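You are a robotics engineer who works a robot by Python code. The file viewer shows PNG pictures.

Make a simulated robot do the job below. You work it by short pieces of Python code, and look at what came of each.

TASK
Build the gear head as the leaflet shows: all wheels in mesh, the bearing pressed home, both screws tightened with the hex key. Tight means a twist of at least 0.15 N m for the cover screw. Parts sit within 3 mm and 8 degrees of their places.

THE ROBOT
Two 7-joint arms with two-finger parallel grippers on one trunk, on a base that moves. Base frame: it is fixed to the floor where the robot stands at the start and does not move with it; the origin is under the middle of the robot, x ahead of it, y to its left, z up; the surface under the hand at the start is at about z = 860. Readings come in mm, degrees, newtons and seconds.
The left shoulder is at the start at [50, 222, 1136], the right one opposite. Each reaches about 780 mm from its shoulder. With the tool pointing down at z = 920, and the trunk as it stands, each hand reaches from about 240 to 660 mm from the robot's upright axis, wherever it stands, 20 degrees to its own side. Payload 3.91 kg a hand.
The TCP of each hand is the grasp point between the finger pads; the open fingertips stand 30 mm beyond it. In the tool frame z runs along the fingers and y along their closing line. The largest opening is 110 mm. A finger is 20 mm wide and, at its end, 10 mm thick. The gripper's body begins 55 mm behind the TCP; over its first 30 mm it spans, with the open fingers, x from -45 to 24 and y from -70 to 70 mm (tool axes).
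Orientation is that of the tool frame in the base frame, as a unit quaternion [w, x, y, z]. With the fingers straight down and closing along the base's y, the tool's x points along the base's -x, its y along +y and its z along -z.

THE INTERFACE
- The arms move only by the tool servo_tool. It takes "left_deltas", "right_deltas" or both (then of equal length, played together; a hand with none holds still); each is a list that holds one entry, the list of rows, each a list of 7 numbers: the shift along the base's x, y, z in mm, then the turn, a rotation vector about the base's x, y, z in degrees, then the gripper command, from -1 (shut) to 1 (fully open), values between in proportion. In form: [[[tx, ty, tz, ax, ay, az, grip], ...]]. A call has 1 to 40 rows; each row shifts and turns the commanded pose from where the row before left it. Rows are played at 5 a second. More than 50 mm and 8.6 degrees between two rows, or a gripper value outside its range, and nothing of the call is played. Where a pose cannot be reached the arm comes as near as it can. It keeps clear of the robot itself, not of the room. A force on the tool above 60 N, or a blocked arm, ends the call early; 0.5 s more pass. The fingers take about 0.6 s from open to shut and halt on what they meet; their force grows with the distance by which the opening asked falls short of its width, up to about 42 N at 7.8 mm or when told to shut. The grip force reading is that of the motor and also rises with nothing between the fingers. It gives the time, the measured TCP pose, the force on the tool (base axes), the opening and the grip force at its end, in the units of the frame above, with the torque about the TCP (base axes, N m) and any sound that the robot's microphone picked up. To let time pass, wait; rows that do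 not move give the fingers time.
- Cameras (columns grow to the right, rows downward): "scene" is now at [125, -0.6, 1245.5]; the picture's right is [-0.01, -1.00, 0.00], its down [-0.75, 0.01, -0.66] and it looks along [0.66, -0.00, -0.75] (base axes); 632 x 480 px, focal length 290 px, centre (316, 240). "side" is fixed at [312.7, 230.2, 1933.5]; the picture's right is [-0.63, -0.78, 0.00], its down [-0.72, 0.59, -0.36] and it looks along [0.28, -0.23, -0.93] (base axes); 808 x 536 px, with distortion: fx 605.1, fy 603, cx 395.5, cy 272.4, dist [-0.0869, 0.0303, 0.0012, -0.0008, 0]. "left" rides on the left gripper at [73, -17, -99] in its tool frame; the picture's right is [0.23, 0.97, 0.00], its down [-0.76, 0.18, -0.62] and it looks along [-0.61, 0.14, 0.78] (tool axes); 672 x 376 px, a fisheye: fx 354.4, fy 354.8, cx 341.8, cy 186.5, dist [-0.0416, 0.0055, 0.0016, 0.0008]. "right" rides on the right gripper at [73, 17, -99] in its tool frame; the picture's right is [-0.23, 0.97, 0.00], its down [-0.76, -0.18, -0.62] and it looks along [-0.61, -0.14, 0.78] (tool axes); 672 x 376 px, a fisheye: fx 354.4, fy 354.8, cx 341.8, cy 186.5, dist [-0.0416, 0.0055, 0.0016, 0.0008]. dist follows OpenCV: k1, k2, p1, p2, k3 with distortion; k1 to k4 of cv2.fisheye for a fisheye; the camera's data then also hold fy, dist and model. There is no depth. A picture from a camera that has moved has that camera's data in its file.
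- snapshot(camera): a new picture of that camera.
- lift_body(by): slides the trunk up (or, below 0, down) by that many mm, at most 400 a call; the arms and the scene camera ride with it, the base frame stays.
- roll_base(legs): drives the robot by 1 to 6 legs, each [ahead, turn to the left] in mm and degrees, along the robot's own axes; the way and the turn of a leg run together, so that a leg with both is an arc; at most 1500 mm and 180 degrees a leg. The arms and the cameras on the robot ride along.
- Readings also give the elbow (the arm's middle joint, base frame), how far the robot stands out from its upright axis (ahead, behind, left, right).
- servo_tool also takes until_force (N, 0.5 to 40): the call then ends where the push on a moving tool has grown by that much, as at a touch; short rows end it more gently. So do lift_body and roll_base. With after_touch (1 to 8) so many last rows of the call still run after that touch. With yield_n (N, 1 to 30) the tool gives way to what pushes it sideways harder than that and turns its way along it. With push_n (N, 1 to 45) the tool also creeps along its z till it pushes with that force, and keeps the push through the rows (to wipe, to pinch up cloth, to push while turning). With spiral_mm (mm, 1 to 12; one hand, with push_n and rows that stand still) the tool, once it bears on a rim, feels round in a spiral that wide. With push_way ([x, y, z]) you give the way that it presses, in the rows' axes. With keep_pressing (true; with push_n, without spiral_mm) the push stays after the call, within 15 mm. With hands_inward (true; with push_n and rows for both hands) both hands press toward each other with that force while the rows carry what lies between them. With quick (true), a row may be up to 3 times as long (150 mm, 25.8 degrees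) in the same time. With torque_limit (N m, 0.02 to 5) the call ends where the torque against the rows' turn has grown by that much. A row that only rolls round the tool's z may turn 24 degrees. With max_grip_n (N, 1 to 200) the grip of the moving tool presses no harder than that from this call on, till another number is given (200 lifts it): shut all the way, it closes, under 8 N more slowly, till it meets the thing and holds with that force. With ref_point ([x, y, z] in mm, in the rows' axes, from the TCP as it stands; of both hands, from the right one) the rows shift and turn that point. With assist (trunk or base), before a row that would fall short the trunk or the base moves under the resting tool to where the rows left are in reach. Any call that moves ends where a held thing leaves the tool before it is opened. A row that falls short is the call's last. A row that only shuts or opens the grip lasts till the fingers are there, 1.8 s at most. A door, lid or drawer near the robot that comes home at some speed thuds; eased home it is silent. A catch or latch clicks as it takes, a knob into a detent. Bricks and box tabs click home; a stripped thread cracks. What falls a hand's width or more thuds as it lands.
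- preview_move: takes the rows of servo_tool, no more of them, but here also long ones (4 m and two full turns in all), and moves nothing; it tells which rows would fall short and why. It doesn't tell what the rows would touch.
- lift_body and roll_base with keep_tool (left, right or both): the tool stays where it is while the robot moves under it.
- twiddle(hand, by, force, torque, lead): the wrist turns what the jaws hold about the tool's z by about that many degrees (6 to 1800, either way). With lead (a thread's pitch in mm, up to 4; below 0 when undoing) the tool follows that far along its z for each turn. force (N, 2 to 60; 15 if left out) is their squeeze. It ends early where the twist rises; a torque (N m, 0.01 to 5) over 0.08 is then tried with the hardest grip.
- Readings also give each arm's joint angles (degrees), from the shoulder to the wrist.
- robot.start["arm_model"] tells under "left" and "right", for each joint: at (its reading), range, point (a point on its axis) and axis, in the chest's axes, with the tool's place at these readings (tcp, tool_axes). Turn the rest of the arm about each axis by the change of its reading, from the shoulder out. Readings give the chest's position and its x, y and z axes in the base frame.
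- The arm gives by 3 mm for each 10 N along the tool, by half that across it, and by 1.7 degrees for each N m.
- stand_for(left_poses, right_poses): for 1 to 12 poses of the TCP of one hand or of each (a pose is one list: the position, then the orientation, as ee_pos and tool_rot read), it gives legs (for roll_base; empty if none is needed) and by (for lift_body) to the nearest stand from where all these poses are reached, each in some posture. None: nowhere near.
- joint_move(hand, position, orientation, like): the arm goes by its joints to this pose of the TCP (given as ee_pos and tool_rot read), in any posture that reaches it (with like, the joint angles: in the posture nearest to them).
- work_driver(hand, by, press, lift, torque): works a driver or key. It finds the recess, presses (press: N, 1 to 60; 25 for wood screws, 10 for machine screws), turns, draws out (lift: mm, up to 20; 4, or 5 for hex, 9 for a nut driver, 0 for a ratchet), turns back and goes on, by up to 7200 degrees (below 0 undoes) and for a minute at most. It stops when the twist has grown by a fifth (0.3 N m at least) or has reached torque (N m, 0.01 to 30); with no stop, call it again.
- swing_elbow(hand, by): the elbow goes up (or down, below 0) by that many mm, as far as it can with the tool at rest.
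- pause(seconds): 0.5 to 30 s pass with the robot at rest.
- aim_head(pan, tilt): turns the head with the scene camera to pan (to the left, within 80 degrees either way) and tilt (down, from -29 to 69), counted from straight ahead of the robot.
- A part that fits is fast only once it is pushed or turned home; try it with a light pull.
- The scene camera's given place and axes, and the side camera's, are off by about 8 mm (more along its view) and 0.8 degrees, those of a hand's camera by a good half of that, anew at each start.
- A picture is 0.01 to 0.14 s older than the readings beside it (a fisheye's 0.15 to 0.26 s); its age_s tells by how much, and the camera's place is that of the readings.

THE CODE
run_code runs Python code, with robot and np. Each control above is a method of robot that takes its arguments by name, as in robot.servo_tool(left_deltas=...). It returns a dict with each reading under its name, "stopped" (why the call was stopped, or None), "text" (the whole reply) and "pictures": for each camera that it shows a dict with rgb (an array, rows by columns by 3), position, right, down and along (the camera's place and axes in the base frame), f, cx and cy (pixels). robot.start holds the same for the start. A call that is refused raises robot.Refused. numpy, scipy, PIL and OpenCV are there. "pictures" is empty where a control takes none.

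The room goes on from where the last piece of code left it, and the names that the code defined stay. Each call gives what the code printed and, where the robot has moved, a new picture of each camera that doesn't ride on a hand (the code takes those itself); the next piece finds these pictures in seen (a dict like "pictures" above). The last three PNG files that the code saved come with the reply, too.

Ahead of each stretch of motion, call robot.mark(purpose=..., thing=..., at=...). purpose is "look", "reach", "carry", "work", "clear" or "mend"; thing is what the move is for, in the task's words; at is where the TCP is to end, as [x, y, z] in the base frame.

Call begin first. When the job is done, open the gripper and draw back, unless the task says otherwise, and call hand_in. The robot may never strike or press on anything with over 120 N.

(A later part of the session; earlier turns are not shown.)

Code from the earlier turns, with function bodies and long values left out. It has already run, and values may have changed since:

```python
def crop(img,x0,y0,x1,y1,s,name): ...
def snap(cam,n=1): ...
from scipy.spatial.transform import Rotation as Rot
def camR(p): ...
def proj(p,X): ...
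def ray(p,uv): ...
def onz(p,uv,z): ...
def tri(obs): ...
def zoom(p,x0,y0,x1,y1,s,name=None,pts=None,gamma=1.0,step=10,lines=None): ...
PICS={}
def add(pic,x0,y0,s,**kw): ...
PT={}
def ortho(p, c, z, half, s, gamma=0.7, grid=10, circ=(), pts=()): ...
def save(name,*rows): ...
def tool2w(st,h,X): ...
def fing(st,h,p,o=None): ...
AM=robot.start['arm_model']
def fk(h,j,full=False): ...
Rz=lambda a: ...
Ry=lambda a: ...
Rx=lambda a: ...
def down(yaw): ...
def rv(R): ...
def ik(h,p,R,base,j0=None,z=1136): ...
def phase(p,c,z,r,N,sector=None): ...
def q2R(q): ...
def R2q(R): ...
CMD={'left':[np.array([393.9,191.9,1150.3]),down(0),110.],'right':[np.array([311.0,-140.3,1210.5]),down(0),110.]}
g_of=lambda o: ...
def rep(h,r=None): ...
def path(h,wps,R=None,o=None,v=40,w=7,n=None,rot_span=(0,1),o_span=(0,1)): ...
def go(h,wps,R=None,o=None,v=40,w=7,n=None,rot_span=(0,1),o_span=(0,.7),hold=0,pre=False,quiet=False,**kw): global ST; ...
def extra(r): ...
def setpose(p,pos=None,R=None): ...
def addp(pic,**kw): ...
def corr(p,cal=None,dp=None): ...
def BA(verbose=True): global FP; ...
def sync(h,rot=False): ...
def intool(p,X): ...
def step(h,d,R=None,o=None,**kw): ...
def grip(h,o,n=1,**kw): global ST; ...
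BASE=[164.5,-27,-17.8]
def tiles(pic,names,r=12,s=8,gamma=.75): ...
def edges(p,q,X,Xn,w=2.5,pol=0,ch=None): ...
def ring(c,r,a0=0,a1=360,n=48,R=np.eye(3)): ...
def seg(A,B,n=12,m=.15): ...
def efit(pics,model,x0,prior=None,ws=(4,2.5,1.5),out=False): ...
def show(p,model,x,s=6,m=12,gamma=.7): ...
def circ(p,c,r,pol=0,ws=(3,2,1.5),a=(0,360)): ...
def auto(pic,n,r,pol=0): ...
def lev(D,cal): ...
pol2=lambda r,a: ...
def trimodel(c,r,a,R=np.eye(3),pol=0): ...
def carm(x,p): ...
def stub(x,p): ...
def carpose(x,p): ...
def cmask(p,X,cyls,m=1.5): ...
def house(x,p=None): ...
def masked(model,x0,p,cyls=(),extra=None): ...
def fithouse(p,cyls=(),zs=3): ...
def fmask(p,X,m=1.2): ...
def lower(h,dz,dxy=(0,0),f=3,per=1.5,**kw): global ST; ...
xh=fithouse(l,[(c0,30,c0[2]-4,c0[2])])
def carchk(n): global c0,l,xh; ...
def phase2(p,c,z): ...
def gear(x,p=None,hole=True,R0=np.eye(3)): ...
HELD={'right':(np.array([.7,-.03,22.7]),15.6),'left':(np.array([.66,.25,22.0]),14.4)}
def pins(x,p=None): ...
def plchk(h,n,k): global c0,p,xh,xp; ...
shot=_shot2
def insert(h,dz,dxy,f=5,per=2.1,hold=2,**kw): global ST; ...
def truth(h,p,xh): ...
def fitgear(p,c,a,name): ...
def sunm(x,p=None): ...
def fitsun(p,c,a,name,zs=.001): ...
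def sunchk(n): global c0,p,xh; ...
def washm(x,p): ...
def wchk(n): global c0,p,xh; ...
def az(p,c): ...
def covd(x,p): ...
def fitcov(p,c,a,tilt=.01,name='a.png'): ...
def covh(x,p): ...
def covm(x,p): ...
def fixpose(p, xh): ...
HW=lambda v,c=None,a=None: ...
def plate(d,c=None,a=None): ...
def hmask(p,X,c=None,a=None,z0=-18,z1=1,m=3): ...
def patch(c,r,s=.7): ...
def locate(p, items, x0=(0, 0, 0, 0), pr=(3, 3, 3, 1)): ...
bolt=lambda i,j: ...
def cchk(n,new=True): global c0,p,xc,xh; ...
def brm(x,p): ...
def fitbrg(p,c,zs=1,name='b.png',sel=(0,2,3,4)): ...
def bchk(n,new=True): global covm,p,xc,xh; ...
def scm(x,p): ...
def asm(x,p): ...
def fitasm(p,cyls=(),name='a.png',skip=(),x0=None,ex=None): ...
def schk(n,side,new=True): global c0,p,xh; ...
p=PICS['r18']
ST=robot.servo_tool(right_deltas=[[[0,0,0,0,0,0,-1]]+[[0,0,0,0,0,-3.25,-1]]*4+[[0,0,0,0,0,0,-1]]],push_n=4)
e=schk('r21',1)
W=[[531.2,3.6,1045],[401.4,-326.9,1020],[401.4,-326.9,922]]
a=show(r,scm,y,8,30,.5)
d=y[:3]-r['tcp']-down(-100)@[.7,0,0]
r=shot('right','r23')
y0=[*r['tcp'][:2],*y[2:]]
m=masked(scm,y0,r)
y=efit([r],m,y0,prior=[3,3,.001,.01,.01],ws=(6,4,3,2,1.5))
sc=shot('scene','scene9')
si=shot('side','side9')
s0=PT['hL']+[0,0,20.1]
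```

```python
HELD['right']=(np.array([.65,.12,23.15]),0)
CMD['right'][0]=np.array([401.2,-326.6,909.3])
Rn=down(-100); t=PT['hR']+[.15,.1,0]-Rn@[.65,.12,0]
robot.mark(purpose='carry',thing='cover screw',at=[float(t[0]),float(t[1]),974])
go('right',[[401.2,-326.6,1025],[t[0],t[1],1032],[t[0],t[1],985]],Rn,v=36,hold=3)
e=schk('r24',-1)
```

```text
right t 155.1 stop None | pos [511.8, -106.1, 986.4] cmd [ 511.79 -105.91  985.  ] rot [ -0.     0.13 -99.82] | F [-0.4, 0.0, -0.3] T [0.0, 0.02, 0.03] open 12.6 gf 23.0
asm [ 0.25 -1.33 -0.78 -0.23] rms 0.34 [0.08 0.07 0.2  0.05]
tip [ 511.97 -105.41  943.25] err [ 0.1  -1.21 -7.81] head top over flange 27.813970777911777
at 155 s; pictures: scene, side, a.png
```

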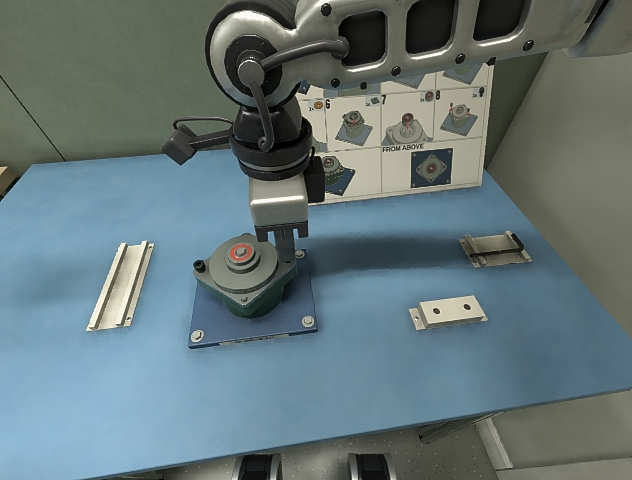

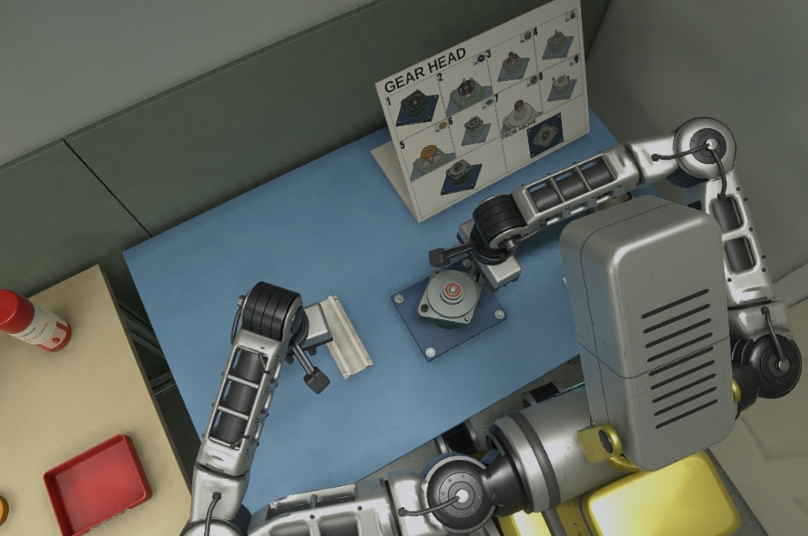

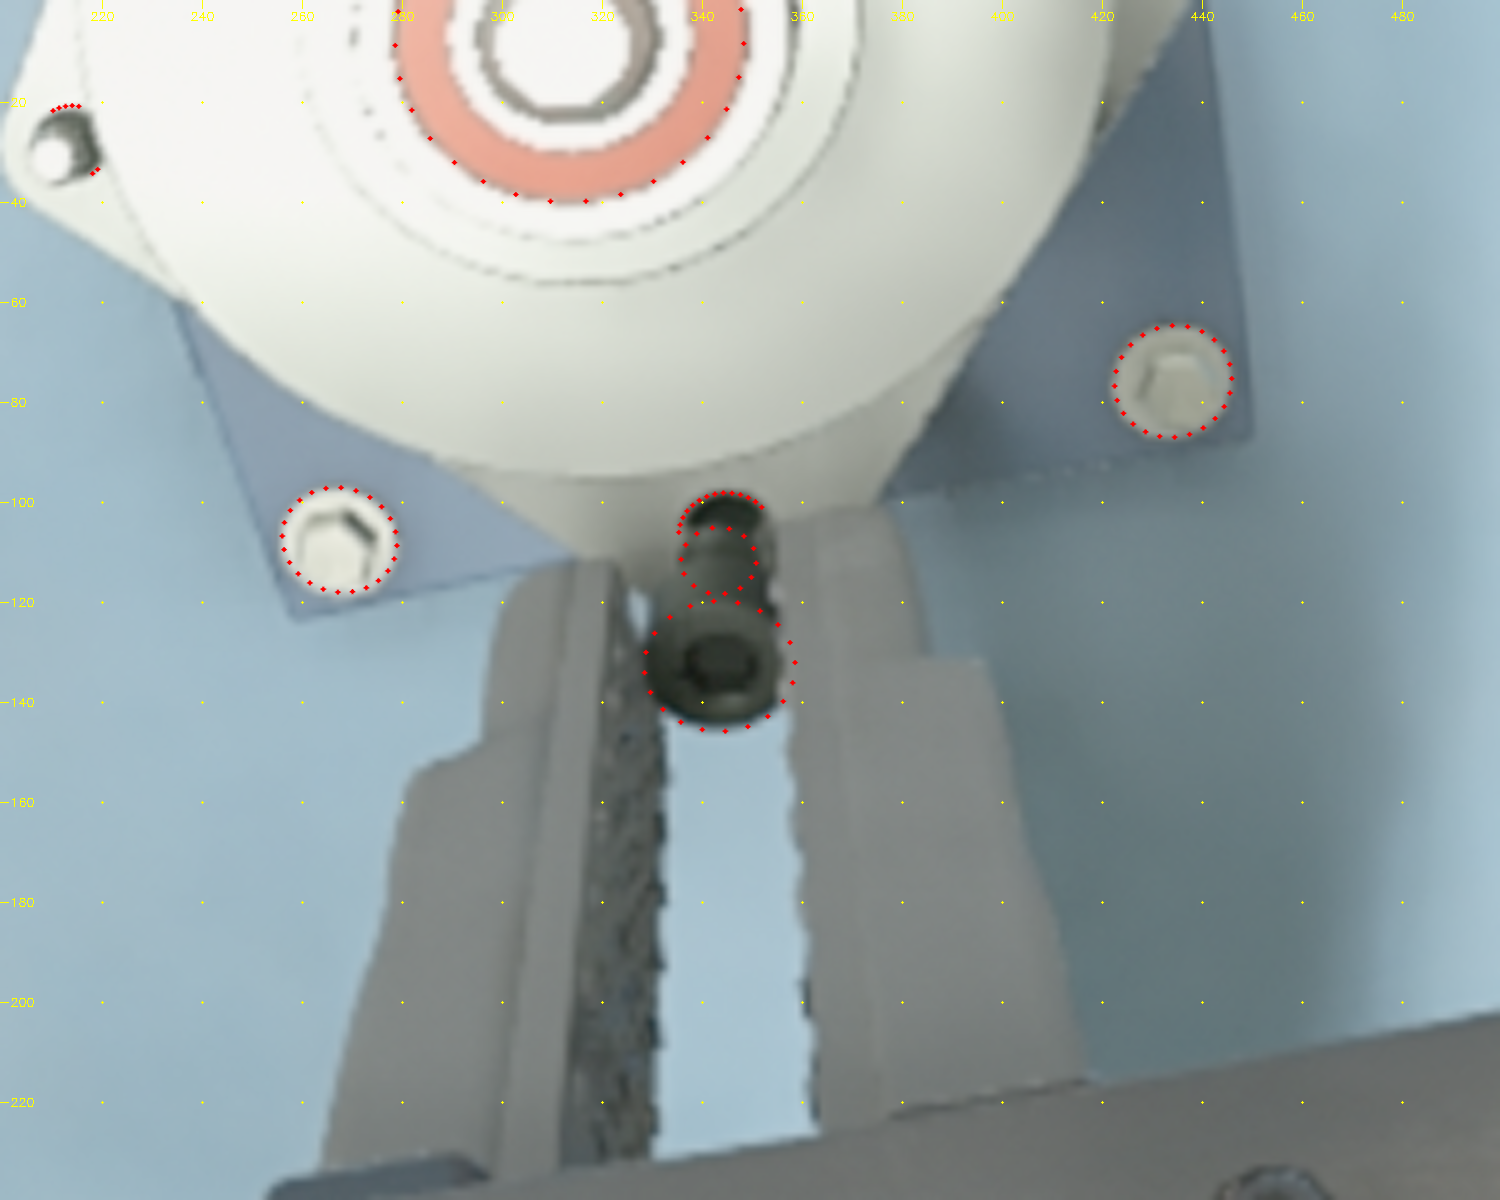

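```python
truth('right',p,xh)
step('right',[e[0],e[1],e[2]+1.8],v=5,hold=2)
e=schk('r25',-1)
assert np.abs(e[:2]).max()<1.6
truth('right',p,xh)
insert('right',-e[2]+11,e[:2]*.8,f=5,per=1.5)
e=schk('r26',-1)
```

```text
right t 156.0 stop None | pos [511.5, -106.5, 980.6] cmd [ 511.65 -105.98  981.16] rot [ -0.     0.13 -99.82] | F [-0.3, 0.0, 0.6] T [0.0, 0.03, 0.01] open 12.6 gf 22.5
asm [-0.65 -0.96 -0.69 -0.23] rms 0.28 [0.06 0.07 0.18 0.05]
tip [ 511.67 -105.81  937.45] err [-0.49 -0.44 -1.93] head top over flange 21.931964755077047
right t 158.4 stop stopped in row 9 (right hand): the force on the tool changed by as much as was asked; the commanded pose now lies on the row's line, as far along as the tool got | pos [511.7, -107.3, 974.3] cmd [ 511.75 -105.89  974.3 ] rot [ -0.     0.26 -99.82] | F [-2.9, 1.5, 0.5] T [-0.01, 0.05, -0.02] open 12.1 gf 22.4
["right joints allow a turn about the tool's z of: [220.0, -160.0]", "stopped in row 9 (right hand): the force on the tool changed by as much as was asked; the commanded pose now lies on the row's line, as far along as the tool got"]
asm [ 0.15 -0.97 -0.54 -0.28] rms 0.31 [0.06 0.08 0.18 0.05]
tip [ 511.82 -106.55  931.15] err [0.12 0.3  4.52] head top over flange 15.476088020201246
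at 158 s; pictures: scene, side, a.png
```

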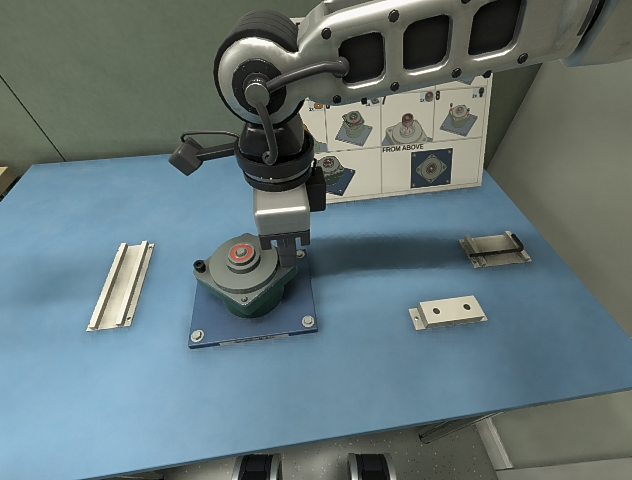

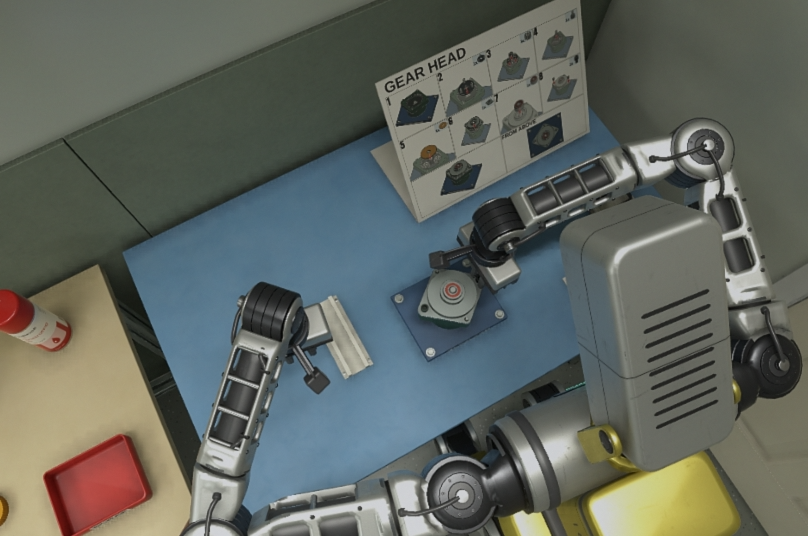

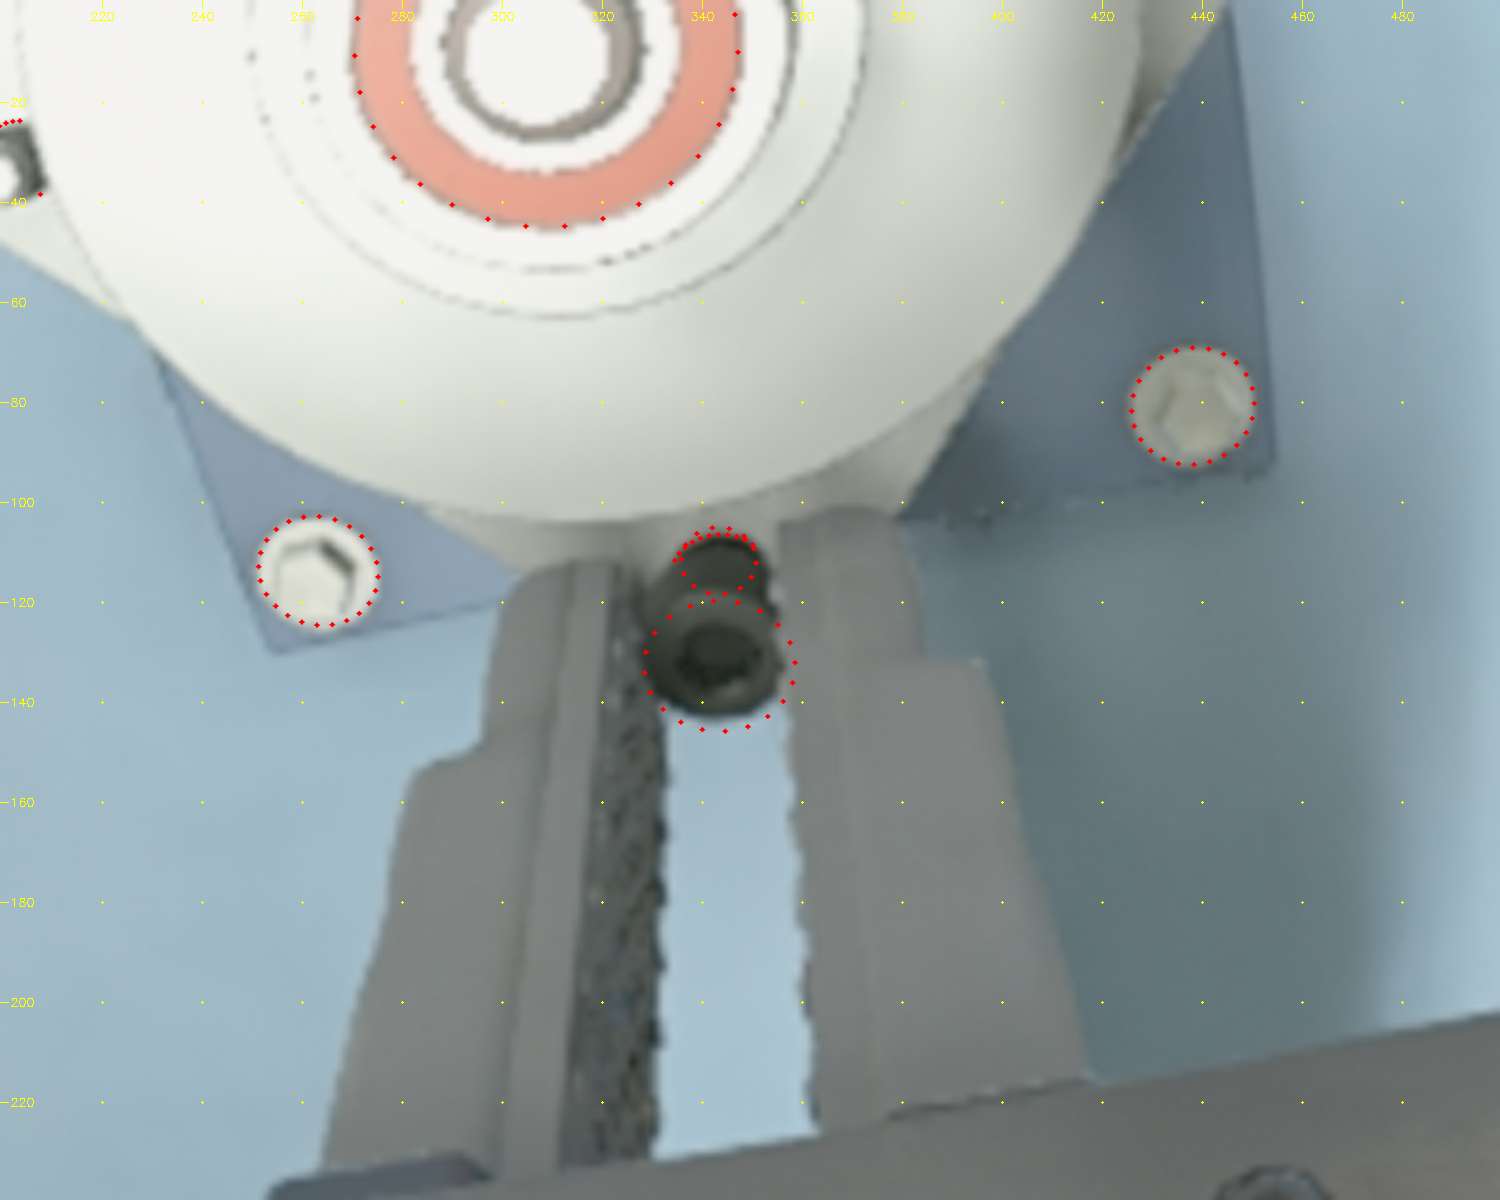

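```python
truth('right',p,xh)
robot.mark(purpose='work',thing='cover screw',at=list(map(float,CMD['right'][0])))
ST=robot.servo_tool(right_deltas=[[[0,0,0,0,0,0,-1]]+[[0,0,0,0,0,-3.25,-1]]*4+[[0,0,0,0,0,0,-1]]],push_n=4); CMD['right'][1]=down(-113); rep('right'); print(extra(ST))
robot.mark(purpose='clear',thing='cover screw',at=[511.6,-106.3,1020])
grip('right',22,2)
e=schk('r27',-1)
def rod(p,A,B,r,n=16,m=.05,pol=-1):
    A,B=np.array(A,float),np.array(B,float); o=corr(p)['position']; u=(B-A)/np.linalg.norm(B-A)
    w=np.cross(u,A-o); w/=np.linalg.norm(w)
    return [seg(A-r*w,B-r*w,n,m)+(pol,),seg(B+r*w,A+r*w,n,m)+(pol,)]
def keym(x,p):
    K=np.array(x[:3]); u=pol2(1,x[3]); v=pol2(1,x[3]-90)
    return rod(p,K+10*u,K+88*u,x[4],24)+rod(p,K+10*v,K+30*v,x[4],8)
PP=[PICS[k] for k in ['r1','r4','scene2','side0','scene0']]
x=efit(PP,keym,[461,-481,873.5,80,2.7],ws=(4,3,2,1.5)); print(x,efit.rms,efit.sd); XK=x
K=x[:3]; u=pol2(1,x[3]); v=pol2(1,x[3]-90); print((PT['kL']-K)@u,(PT['kS']-K)@v,PT['kL'],PT['kS'])
save('b.png',[show(p,keym,x,6) for p in PP[:2]],[show(p,keym,x,6) for p in PP[2:]])
save('c.png',ortho(PICS['r4'],K+45*u+10*v,K[2]-2.6,62,9))
```

```text
right t 159.7 stop None | pos [511.4, -107.2, 974.2] cmd [ 511.55 -106.33  974.84] rot [   0.14    0.27 -112.59] | F [-4.2, 0.1, 4.9] T [-0.02, 0.04, 0.03] open 12.1 gf 21.9
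["right joints allow a turn about the tool's z of: [200.0, -180.0]"]
right t 160.9 stop None | pos [511.4, -107.2, 974.3] cmd [ 511.55 -106.33  974.84] rot [   0.14    0.14 -112.68] | F [-0.3, -0.3, -0.8] T [-0.01, -0.01, -0.02] open 22.4 gf 0.1
['left_mean force: [0.05, -0.45, 0.1]', 'right_mean force: [-0.4, -0.03, -0.22]', "right joints allow a turn about the tool's z of: [200.0, -180.0]"]
asm [ 0.22 -0.8  -0.48 -0.44] rms 0.22 [0.07 0.06 0.15 0.06]
tip [ 511.79 -106.53  931.15] err [0.07 0.47 4.58] head top over flange 15.418971373619797
[ 460.21 -479.99  875.61   79.83    3.05] 0.18701399288619983 [0.12 0.18 0.14 0.12 0.03]
90.78402930836465 32.868914971141095 [ 477.58 -390.87  874.05] [ 492.39 -486.77  875.45]
at 161 s; pictures: scene, side, a.png, b.png, c.png
```

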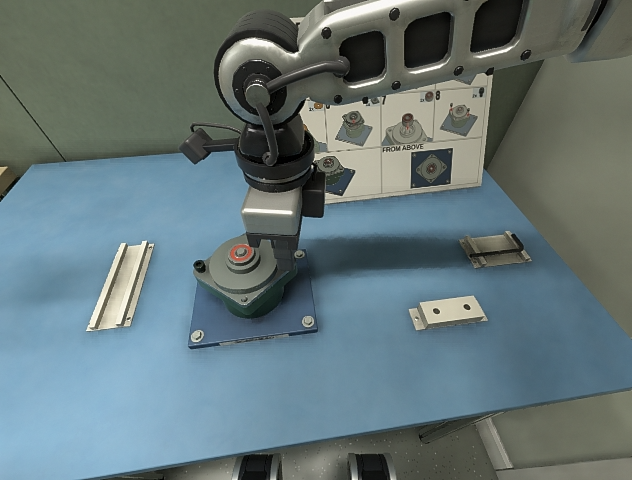

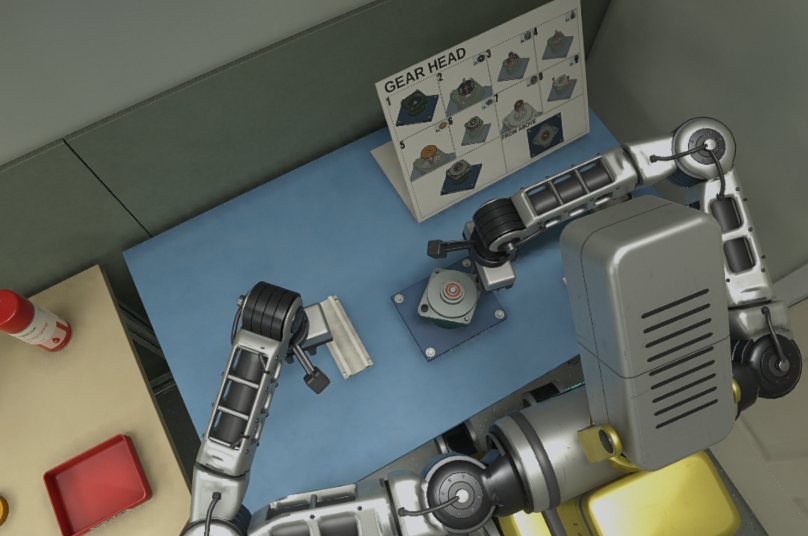

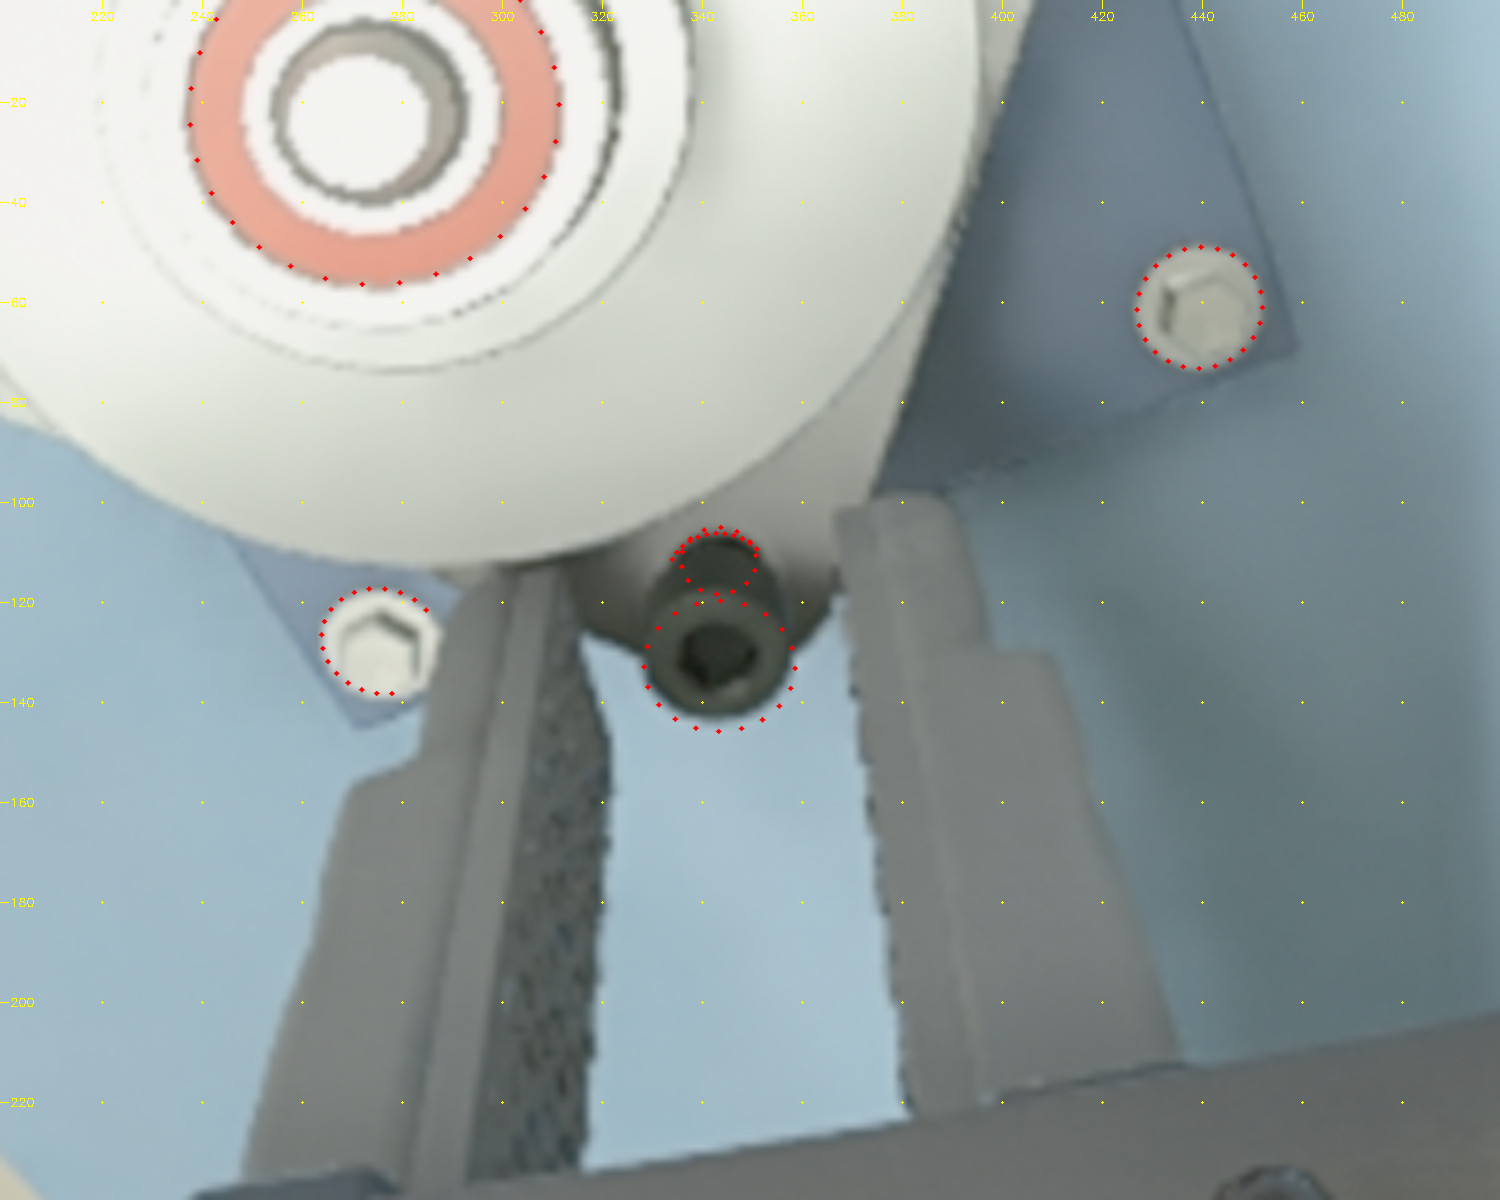

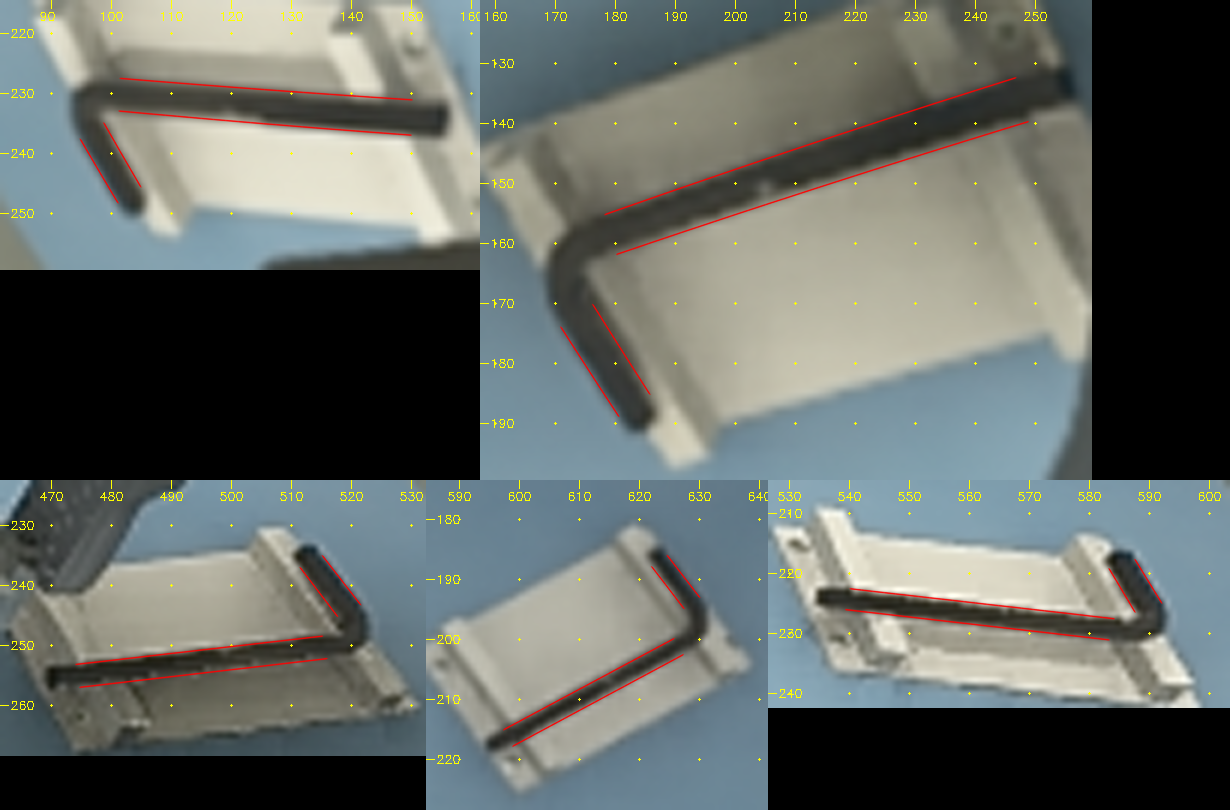

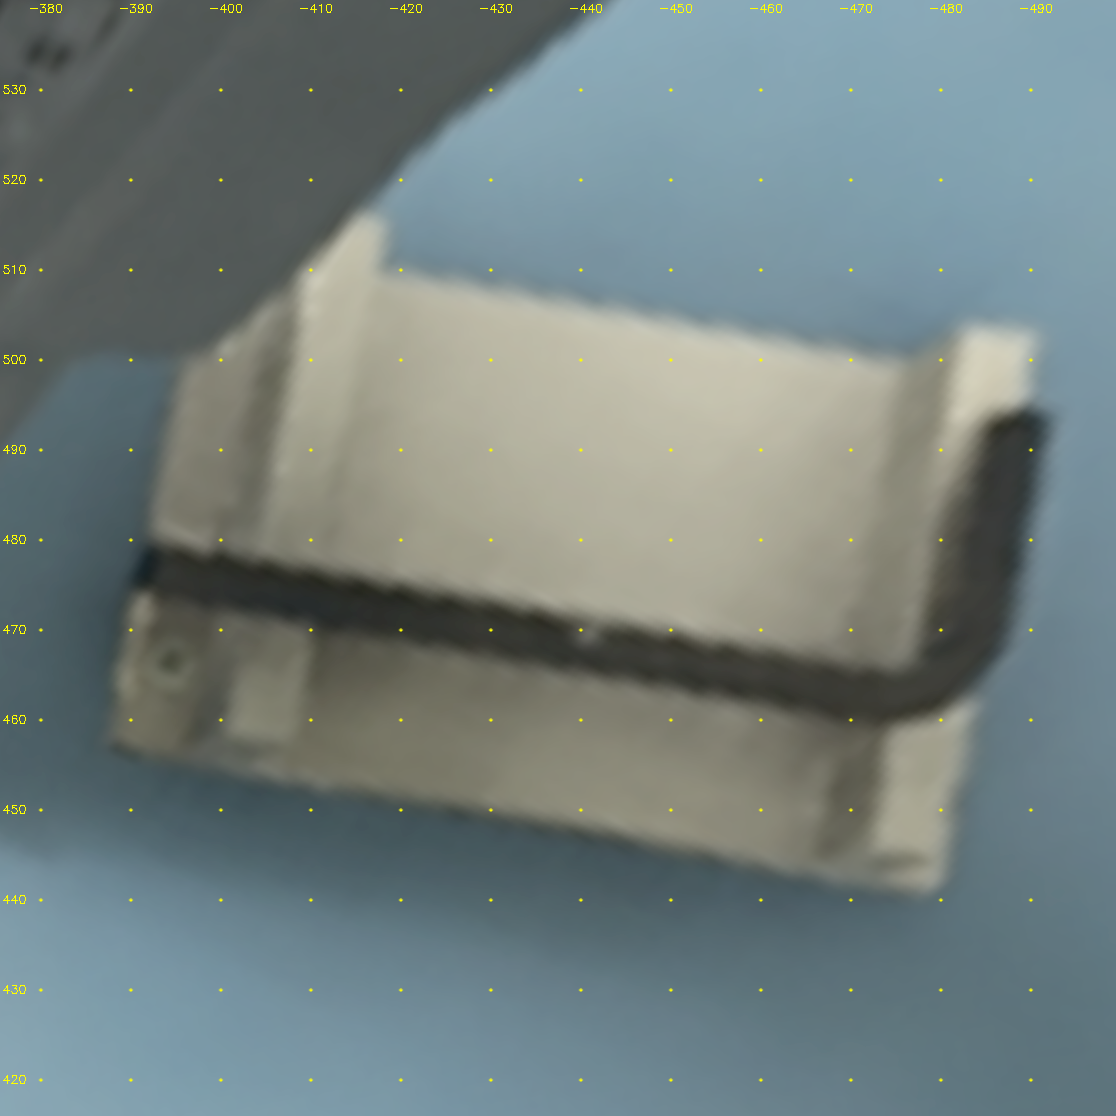

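```python
import inspect
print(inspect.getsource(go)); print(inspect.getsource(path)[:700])
ps=shot('scene','scene10'); pd=shot('side','side10')
a=zoom(ps,0,0,632,480,2,'a.png',step=50)
uv=proj(corr(ps),np.array([XK[:3]])); print(uv, XK)
uv2=proj(corr(pd),np.array([XK[:3]])); print(uv2)
save('b.png',[show(ps,keym,XK,s=8,m=25),show(pd,keym,XK,s=8,m=25)])
print(AM['left']['range'],AM['right']['range'])
```

```text
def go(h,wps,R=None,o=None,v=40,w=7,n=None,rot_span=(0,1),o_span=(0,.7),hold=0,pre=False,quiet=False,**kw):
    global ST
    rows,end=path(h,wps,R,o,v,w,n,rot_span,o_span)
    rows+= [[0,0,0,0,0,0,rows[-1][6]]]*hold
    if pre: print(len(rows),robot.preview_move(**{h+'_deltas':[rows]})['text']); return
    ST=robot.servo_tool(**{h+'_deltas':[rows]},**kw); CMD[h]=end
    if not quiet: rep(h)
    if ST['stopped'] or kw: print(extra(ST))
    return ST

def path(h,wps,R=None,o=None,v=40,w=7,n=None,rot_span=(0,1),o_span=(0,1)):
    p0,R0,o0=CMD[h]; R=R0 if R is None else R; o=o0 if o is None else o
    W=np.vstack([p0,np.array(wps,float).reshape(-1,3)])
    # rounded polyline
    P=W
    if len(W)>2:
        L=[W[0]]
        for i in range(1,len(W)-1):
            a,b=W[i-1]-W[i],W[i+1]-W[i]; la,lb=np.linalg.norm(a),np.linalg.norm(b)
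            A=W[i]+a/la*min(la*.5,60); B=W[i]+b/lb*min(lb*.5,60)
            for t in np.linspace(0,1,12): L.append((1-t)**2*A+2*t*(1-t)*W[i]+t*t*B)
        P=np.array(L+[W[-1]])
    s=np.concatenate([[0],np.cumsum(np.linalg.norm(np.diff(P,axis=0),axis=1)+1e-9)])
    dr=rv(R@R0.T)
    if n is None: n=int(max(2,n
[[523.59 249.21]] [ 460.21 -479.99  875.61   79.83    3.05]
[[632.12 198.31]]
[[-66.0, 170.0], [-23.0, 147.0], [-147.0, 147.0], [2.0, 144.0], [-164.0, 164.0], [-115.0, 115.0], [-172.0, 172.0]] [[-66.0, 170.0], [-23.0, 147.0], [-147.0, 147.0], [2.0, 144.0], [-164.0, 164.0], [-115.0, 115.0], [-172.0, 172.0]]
at 161 s; pictures: a.png, b.png
```

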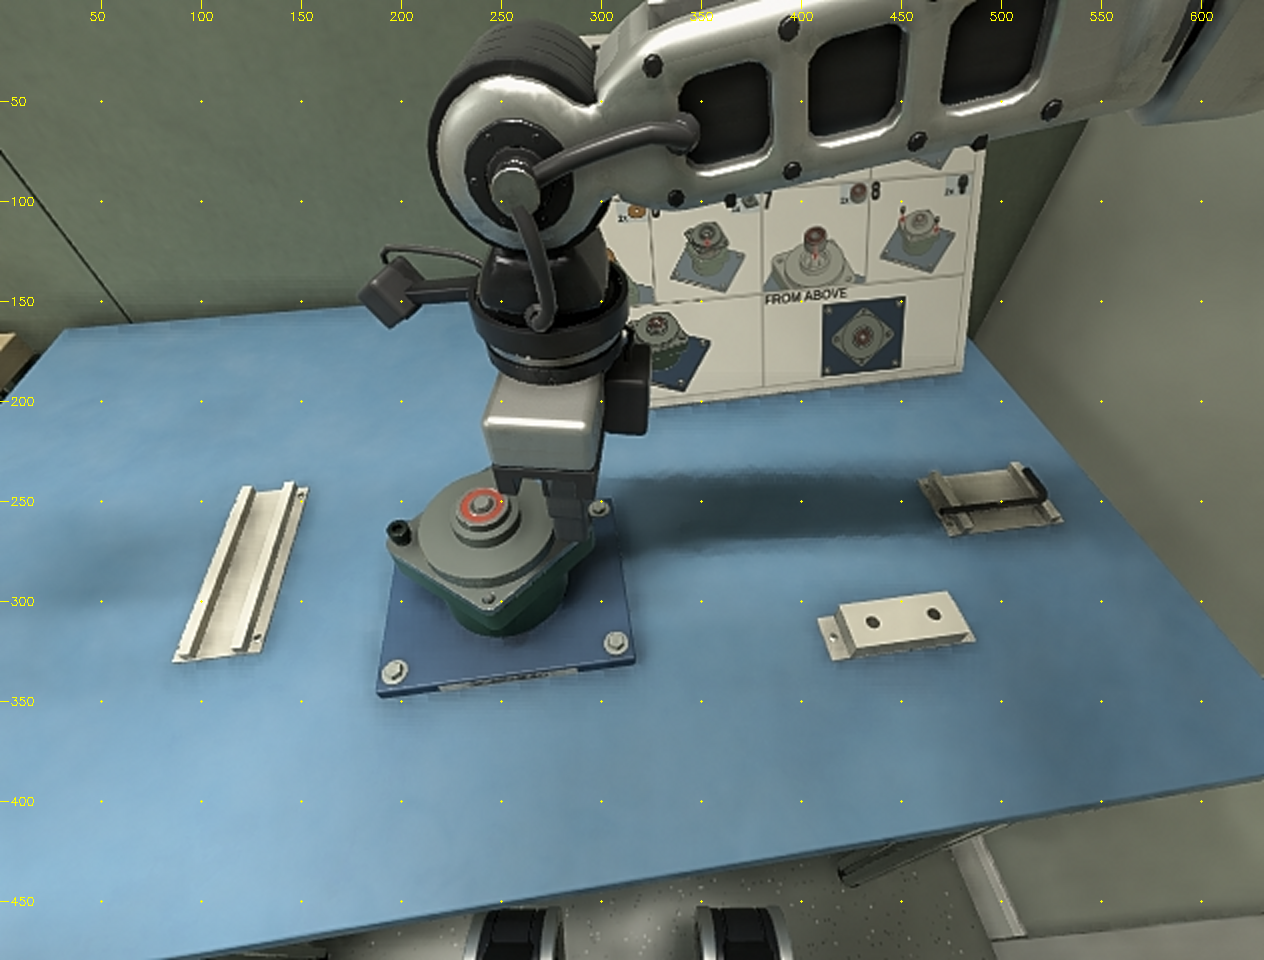

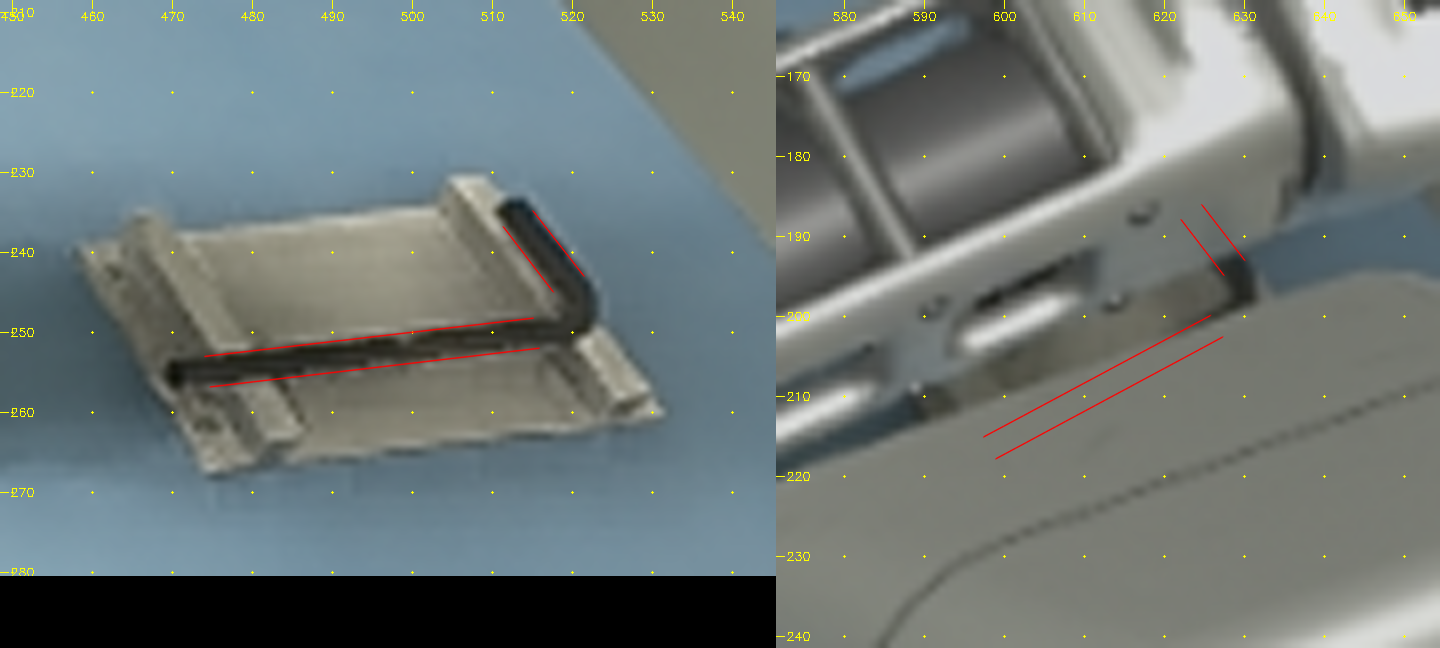

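```python
np.set_printoptions(precision=1,suppress=True,linewidth=200)
K=np.array(XK[:3]); ku=pol2(1,XK[3]); kv=pol2(1,XK[3]-90)
jR=np.array(ST['right_joint angles']); jL=np.array(ST['left_joint angles'])
PG=K+58*ku+[0,0,25]
jg,e=ik('right',PG,down(XK[3]-180),BASE,jR); print('grasp',PG,jg,e)
def W(h,j):
    P=fk(h,j,True)[2]; return (Rz(BASE[2])@P.T).T+[BASE[0],BASE[1],1136]
print(W('right',jg)[[3,5]], W('right',jR)[[3,5]])
def track(h,p0,R0,p1,R1,j,n=12):
    d=rv(R1@R0.T); worst=0; lo,hi=np.array(AM[h]['range']).T; mm=999
    for t in np.linspace(0,1,n+1)[1:]:
        j,e=ik(h,p0+(p1-p0)*t,Rot.from_rotvec(np.radians(d*t)).as_matrix()@R0,BASE,j); worst=max(worst,e); mm=min(mm,np.min(np.minimum(j-lo,hi-j)))
    return j,worst,mm,np.linalg.norm(d)
def ho(P,phi,t):
    f=pol2(1,phi); Z=np.array([0,0,1.]); t=np.radians(t)
    zR=np.cos(t)*f-np.sin(t)*Z; u=-np.sin(t)*f-np.cos(t)*Z; v=np.cross(zR,u)
    RR=np.stack([u,v,zR],1); RL=np.stack([v,np.cross(u,v),u],1)
    P=np.array(P,float)
    return P-25*zR,RR,P-49*u,RL
for P in ([520,-170,1030],[560,-150,1030],[480,-200,1030]):
  for phi in (-10,15,40,70):
    for t in (0,25,45):
        pr,RR,pl,RL=ho(P,phi,t)
        j,w,mm,a=track('right',PG+[0,0,90],down(XK[3]-180),pr,RR,jg)
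        j2,w2,mm2,a2=track('left',CMD['left'][0],CMD['left'][1],pl,RL,jL)
        print(P,phi,t,'R',j.round(),'%.1f m%.0f a%.0f'%(w,mm,a),W('right',j)[3].round(),W('right',j)[5].round(),'| L',j2.round(),'%.1f m%.0f a%.0f'%(w2,mm2,a2))
```

```text
grasp [ 470.5 -422.9  900.6] [ 104.9   60.5 -117.4  109.6  -87.8   74.1  -50.6] 0.00029014316373502237
[[ 218.7 -540.8 1168.8]
 [ 470.4 -422.9 1090.6]] [[ 404.1 -370.4 1224.4]
 [ 510.6 -108.7 1165. ]]
[520, -170, 1030] -10 0 R [ 127.  -19. -137.  142. -147.  114.  -13.] 7.1 m1 a120 [ 396. -219. 1291.] [ 308. -133. 1030.] | L [ 100.    9.  -77.   92.  101. -104.    3.] 0.0 m7 a82
[520, -170, 1030] -10 25 R [  90.   18.  -94.  143. -154.  114.  -76.] 4.0 m1 a107 [ 396. -413. 1133.] [ 332. -132. 1122.] | L [  95.    5.  -75.   69.  115. -112.   -9.] 0.0 m3 a85
[520, -170, 1030] -10 45 R [ 123.   21. -105.  136. -114.   80.  -67.] 0.0 m8 a99 [ 347. -411. 1288.] [ 370. -144. 1182.] | L [ 101.   -1.  -99.   47.  145. -114.  -25.] 0.0 m1 a92
[520, -170, 1030] 15 0 R [ 132.  -22. -146.  143. -163.  107.   -8.] 43.9 m1 a135 [ 384. -203. 1305.] [ 318. -164. 1027.] | L [ 101.    9.  -78.   92.  102. -103.   28.] 0.0 m7 a57
[520, -170, 1030] 15 25 R [  29.   10.  -34.  143. -163.   99. -160.] 29.7 m1 a126 [ 282. -338.  885.] [ 365. -218. 1134.] | L [  94.   14.  -74.   80.  116. -101.   16.] 0.0 m8 a62
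[520, -170, 1030] 15 45 R [ 119.   38. -106.  140. -119.   61.  -98.] 0.0 m4 a121 [ 301. -480. 1251.] [ 373. -209. 1182.] | L [  87.   14.  -72.   70.  128. -103.    8.] 0.0 m8 a71
[520, -170, 1030] 40 0 R [  26.   57.  -49.  139. -161.   14. -142.] 35.3 m1 a152 [ 155. -511.  986.] [ 355. -308. 1030.] | L [ 102.    9.  -79.   92.  103. -102.   53.] 0.0 m7 a32
[520, -170, 1030] 40 25 R [  70.   60.  -73.  142. -129.   39. -144.] 11.7 m1 a147 [ 219. -538. 1085.] [ 371. -295. 1121.] | L [ 94.  21. -74.  93. 113. -90.  43.] 0.0 m8 a40
[520, -170, 1030] 40 45 R [ 114.   50. -104.  134. -101.   43. -144.] 0.0 m7 a143 [ 261. -517. 1215.] [ 404. -268. 1182.] | L [ 85.  29. -71.  91. 125. -83.  32.] 0.0 m9 a55
[520, -170, 1030] 70 0 R [  86.   59. -107.  117. -163.  -33. -123.] 1.4 m1 a173 [ 228. -539. 1118.] [ 446. -372. 1030.] | L [ 103.    9.  -80.   92.  104. -101.   83.] 0.0 m7 a2
[520, -170, 1030] 70 25 R [ 133.   43. -146.  121. -152.  -28. -116.] 30.4 m1 a172 [ 254. -493. 1277.] [ 453. -353. 1121.] | L [ 96.  28. -75. 106. 105. -81.  78.] 0.0 m9 a25
[520, -170, 1030] 70 45 R [ 108.   49. -100.  131.  -90.   42. -171.] 48.1 m1 a171 [ 269. -518. 1196.] [ 422. -274. 1178.] | L [ 87.  41. -74. 114. 109. -62.  69.] 0.0 m10 a45
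[560, -150, 1030] -10 0 R [ 120.  -11. -133.  133. -156.  112.  -29.] 0.0 m3 a120 [ 412. -265. 1267.] [ 348. -113. 1030.] | L [ 100.   13.  -77.   89.   99. -105.   -4.] 0.0 m7 a82
[560, -150, 1030] -10 25 R [ 123.    7. -116.  135. -138.   89.  -50.] 0.0 m9 a107 [ 381. -351. 1289.] [ 368. -116. 1121.] | L [  96.    7.  -77.   63.  114. -114.  -17.] 0.0 m1 a85
[560, -150, 1030] -10 45 R [ 122.   16. -106.  126. -114.   77.  -71.] 0.0 m16 a99 [ 364. -390. 1284.] [ 410. -124. 1182.] | L [ 109.   -4. -126.   40.  163. -114.  -41.] 4.9 m1 a92
[560, -150, 1030] 15 0 R [ 139.  -22. -146.  140. -163.   95.   -6.] 34.0 m1 a135 [ 363. -196. 1330.] [ 343. -162. 1044.] | L [ 100.   13.  -78.   89.  100. -105.   21.] 0.0 m7 a57
[560, -150, 1030] 15 25 R [ 115.   31. -117.  141. -159.   63.  -74.] 0.0 m2 a126 [ 332. -461. 1240.] [ 372. -200. 1121.] | L [  94.   16.  -74.   74.  115. -105.    9.] 0.0 m8 a62
[560, -150, 1030] 15 45 R [ 118.   31. -106.  131. -119.   59.  -99.] 0.0 m12 a121 [ 329. -456. 1254.] [ 413. -189. 1182.] | L [  88.   14.  -72.   61.  127. -109.    1.] 0.0 m6 a71
[560, -150, 1030] 40 0 R [  34.   48.  -54.  132. -158.   18. -146.] 16.5 m1 a152 [ 202. -493.  968.] [ 395. -288. 1030.] | L [ 101.   13.  -79.   89.  101. -104.   46.] 0.0 m7 a32
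[560, -150, 1030] 40 25 R [ 110.   48. -115.  134. -152.   24. -107.] 0.0 m3 a147 [ 272. -516. 1200.] [ 411. -275. 1121.] | L [ 93.  24. -74.  87. 114. -94.  36.] 0.0 m8 a40
[560, -150, 1030] 40 45 R [ 112.   41. -104.  126. -101.   42. -144.] 0.0 m13 a143 [ 299. -495. 1219.] [ 444. -248. 1182.] | L [ 86.  30. -71.  83. 126. -88.  25.] 0.0 m9 a55
[560, -150, 1030] 70 0 R [  84.   51. -103.  109. -163.  -31. -121.] 0.0 m1 a173 [ 268. -524. 1110.] [ 486. -352. 1030.] | L [ 102.   14.  -80.   89.  102. -103.   76.] 0.0 m7 a2
[560, -150, 1030] 70 25 R [ 131.   32. -146.  113. -139.  -31. -123.] 28.1 m1 a172 [ 297. -457. 1292.] [ 493. -333. 1121.] | L [ 95.  31. -75. 101. 106. -83.  70.] 0.0 m9 a25
[560, -150, 1030] 70 45 R [ 110.   42. -104.  123.  -90.   37. -171.] 48.9 m1 a171 [ 300. -497. 1211.] [ 457. -257. 1175.] | L [ 86.  43. -73. 107. 113. -65.  59.] 0.0 m10 a45
[480, -200, 1030] -10 0 R [ 128.  -22. -137.  143. -136.  114.   -6.] 34.3 m1 a120 [ 393. -203. 1293.] [ 299. -132. 1029.] | L [ 101.    2.  -77.   91.  102. -103.    9.] 0.0 m7 a82
[480, -200, 1030] -10 25 R [ 106.   13. -102.  143. -134.  114.  -57.] 41.3 m1 a107 [ 400. -386. 1213.] [ 324. -120. 1128.] | L [  95.   -0.  -75.   70.  116. -109.   -3.] 0.0 m6 a85
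[480, -200, 1030] -10 45 R [  86.   26.  -72.  143. -123.  114.  -84.] 11.3 m1 a99 [ 372. -446. 1124.] [ 343. -166. 1189.] | L [  94.   -4.  -83.   51.  133. -114.  -14.] 0.0 m1 a92
[480, -200, 1030] 15 0 R [ 124.  -18. -146.  143. -163.  114.  -12.] 76.8 m1 a135 [ 404. -228. 1280.] [ 309. -164. 1015.] | L [ 102.    2.  -78.   91.  103. -102.   34.] 0.0 m7 a57
[480, -200, 1030] 15 25 R [  28.    5.  -15.  143. -145.  110. -171.] 63.5 m1 a126 [ 285. -322.  882.] [ 366. -276. 1156.] | L [ 94.   8. -74.  82. 116. -98.  23.] 0.0 m8 a62
[480, -200, 1030] 15 45 R [  84.   45.  -67.  143. -113.   86. -118.] 20.6 m1 a121 [ 297. -510. 1119.] [ 359. -239. 1197.] | L [ 87.  11. -72.  74. 127. -98.  14.] 0.0 m8 a71
[480, -200, 1030] 40 0 R [  11.   69.  -36.  143. -163.    3. -139.] 47.5 m1 a152 [  97. -526. 1022.] [ 319. -341. 1027.] | L [ 104.    2.  -79.   91.  104. -101.   59.] 0.0 m7 a32
[480, -200, 1030] 40 25 R [  67.   73.  -69.  143. -107.   31. -165.] 27.8 m1 a147 [ 155. -550. 1101.] [ 351. -339. 1122.] | L [ 95.  16. -75.  95. 112. -87.  50.] 0.0 m8 a40
[480, -200, 1030] 40 45 R [ 112.   62. -101.  142.  -98.   46. -150.] 0.4 m1 a143 [ 207. -540. 1192.] [ 364. -298. 1182.] | L [ 85.  24. -72.  95. 122. -78.  39.] 0.0 m9 a55
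[480, -200, 1030] 70 0 R [  94.   68. -117.  122. -163.  -38. -125.] 8.0 m1 a173 [ 182. -550. 1135.] [ 406. -402. 1030.] | L [ 105.    2.  -81.   91.  105. -100.   88.] 0.0 m7 a2
[480, -200, 1030] 70 25 R [ 131.   55. -146.  126. -163.  -28. -112.] 38.9 m1 a172 [ 209. -525. 1242.] [ 418. -378. 1106.] | L [ 97.  21. -76. 108. 103. -78.  87.] 0.0 m9 a25
[480, -200, 1030] 70 45 R [  81.   55.  -66.  137.  -90.   64. -171.] 53.8 m1 a171 [ 247. -533. 1114.] [ 388. -293. 1192.] | L [ 88.  35. -75. 117. 103. -59.  79.] 0.0 m10 a45
at 161 s; pictures: none, as the robot has not moved
```

```python
np.set_printoptions(precision=2,suppress=True,linewidth=200)
robot.mark(purpose='reach',thing='hex key',at=[float(x) for x in PG])
p0=CMD['right'][0]
wps=[[p0[0],p0[1],1010],[PG[0],PG[1],985],[PG[0],PG[1],925]]
go('right',wps,down(XK[3]-180),22,rot_span=(.25,.8),pre=True)
go('right',wps,down(XK[3]-180),22,rot_span=(.25,.8),hold=3)
p=shot('right','r28')
x=efit(p,masked(keym,XK,p,[]) if False else keym,XK,prior=[3,3,.5,2,.3]); print(x-XK,efit.rms)
zoom(p,0,0,672,376,2,'a.png',step=50,gamma=.7,lines=[proj(corr(p),c[0]) for c in keym(XK,p)])
```

```text
15 every row is in reach
right t 164.6 stop None | pos [472.3, -421.8, 922.5] cmd [ 470.45 -422.9   925.  ] rot [  -0.13   -0.13 -100.14] | F [-0.2, 0.3, -0.2] T [0.01, 0.01, -0.03] open 22.4 gf 0.0
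[ 0.85 -0.15  0.01 -0.01  0.28] 0.12786482480639647
at 165 s; pictures: scene, side, a.png
```

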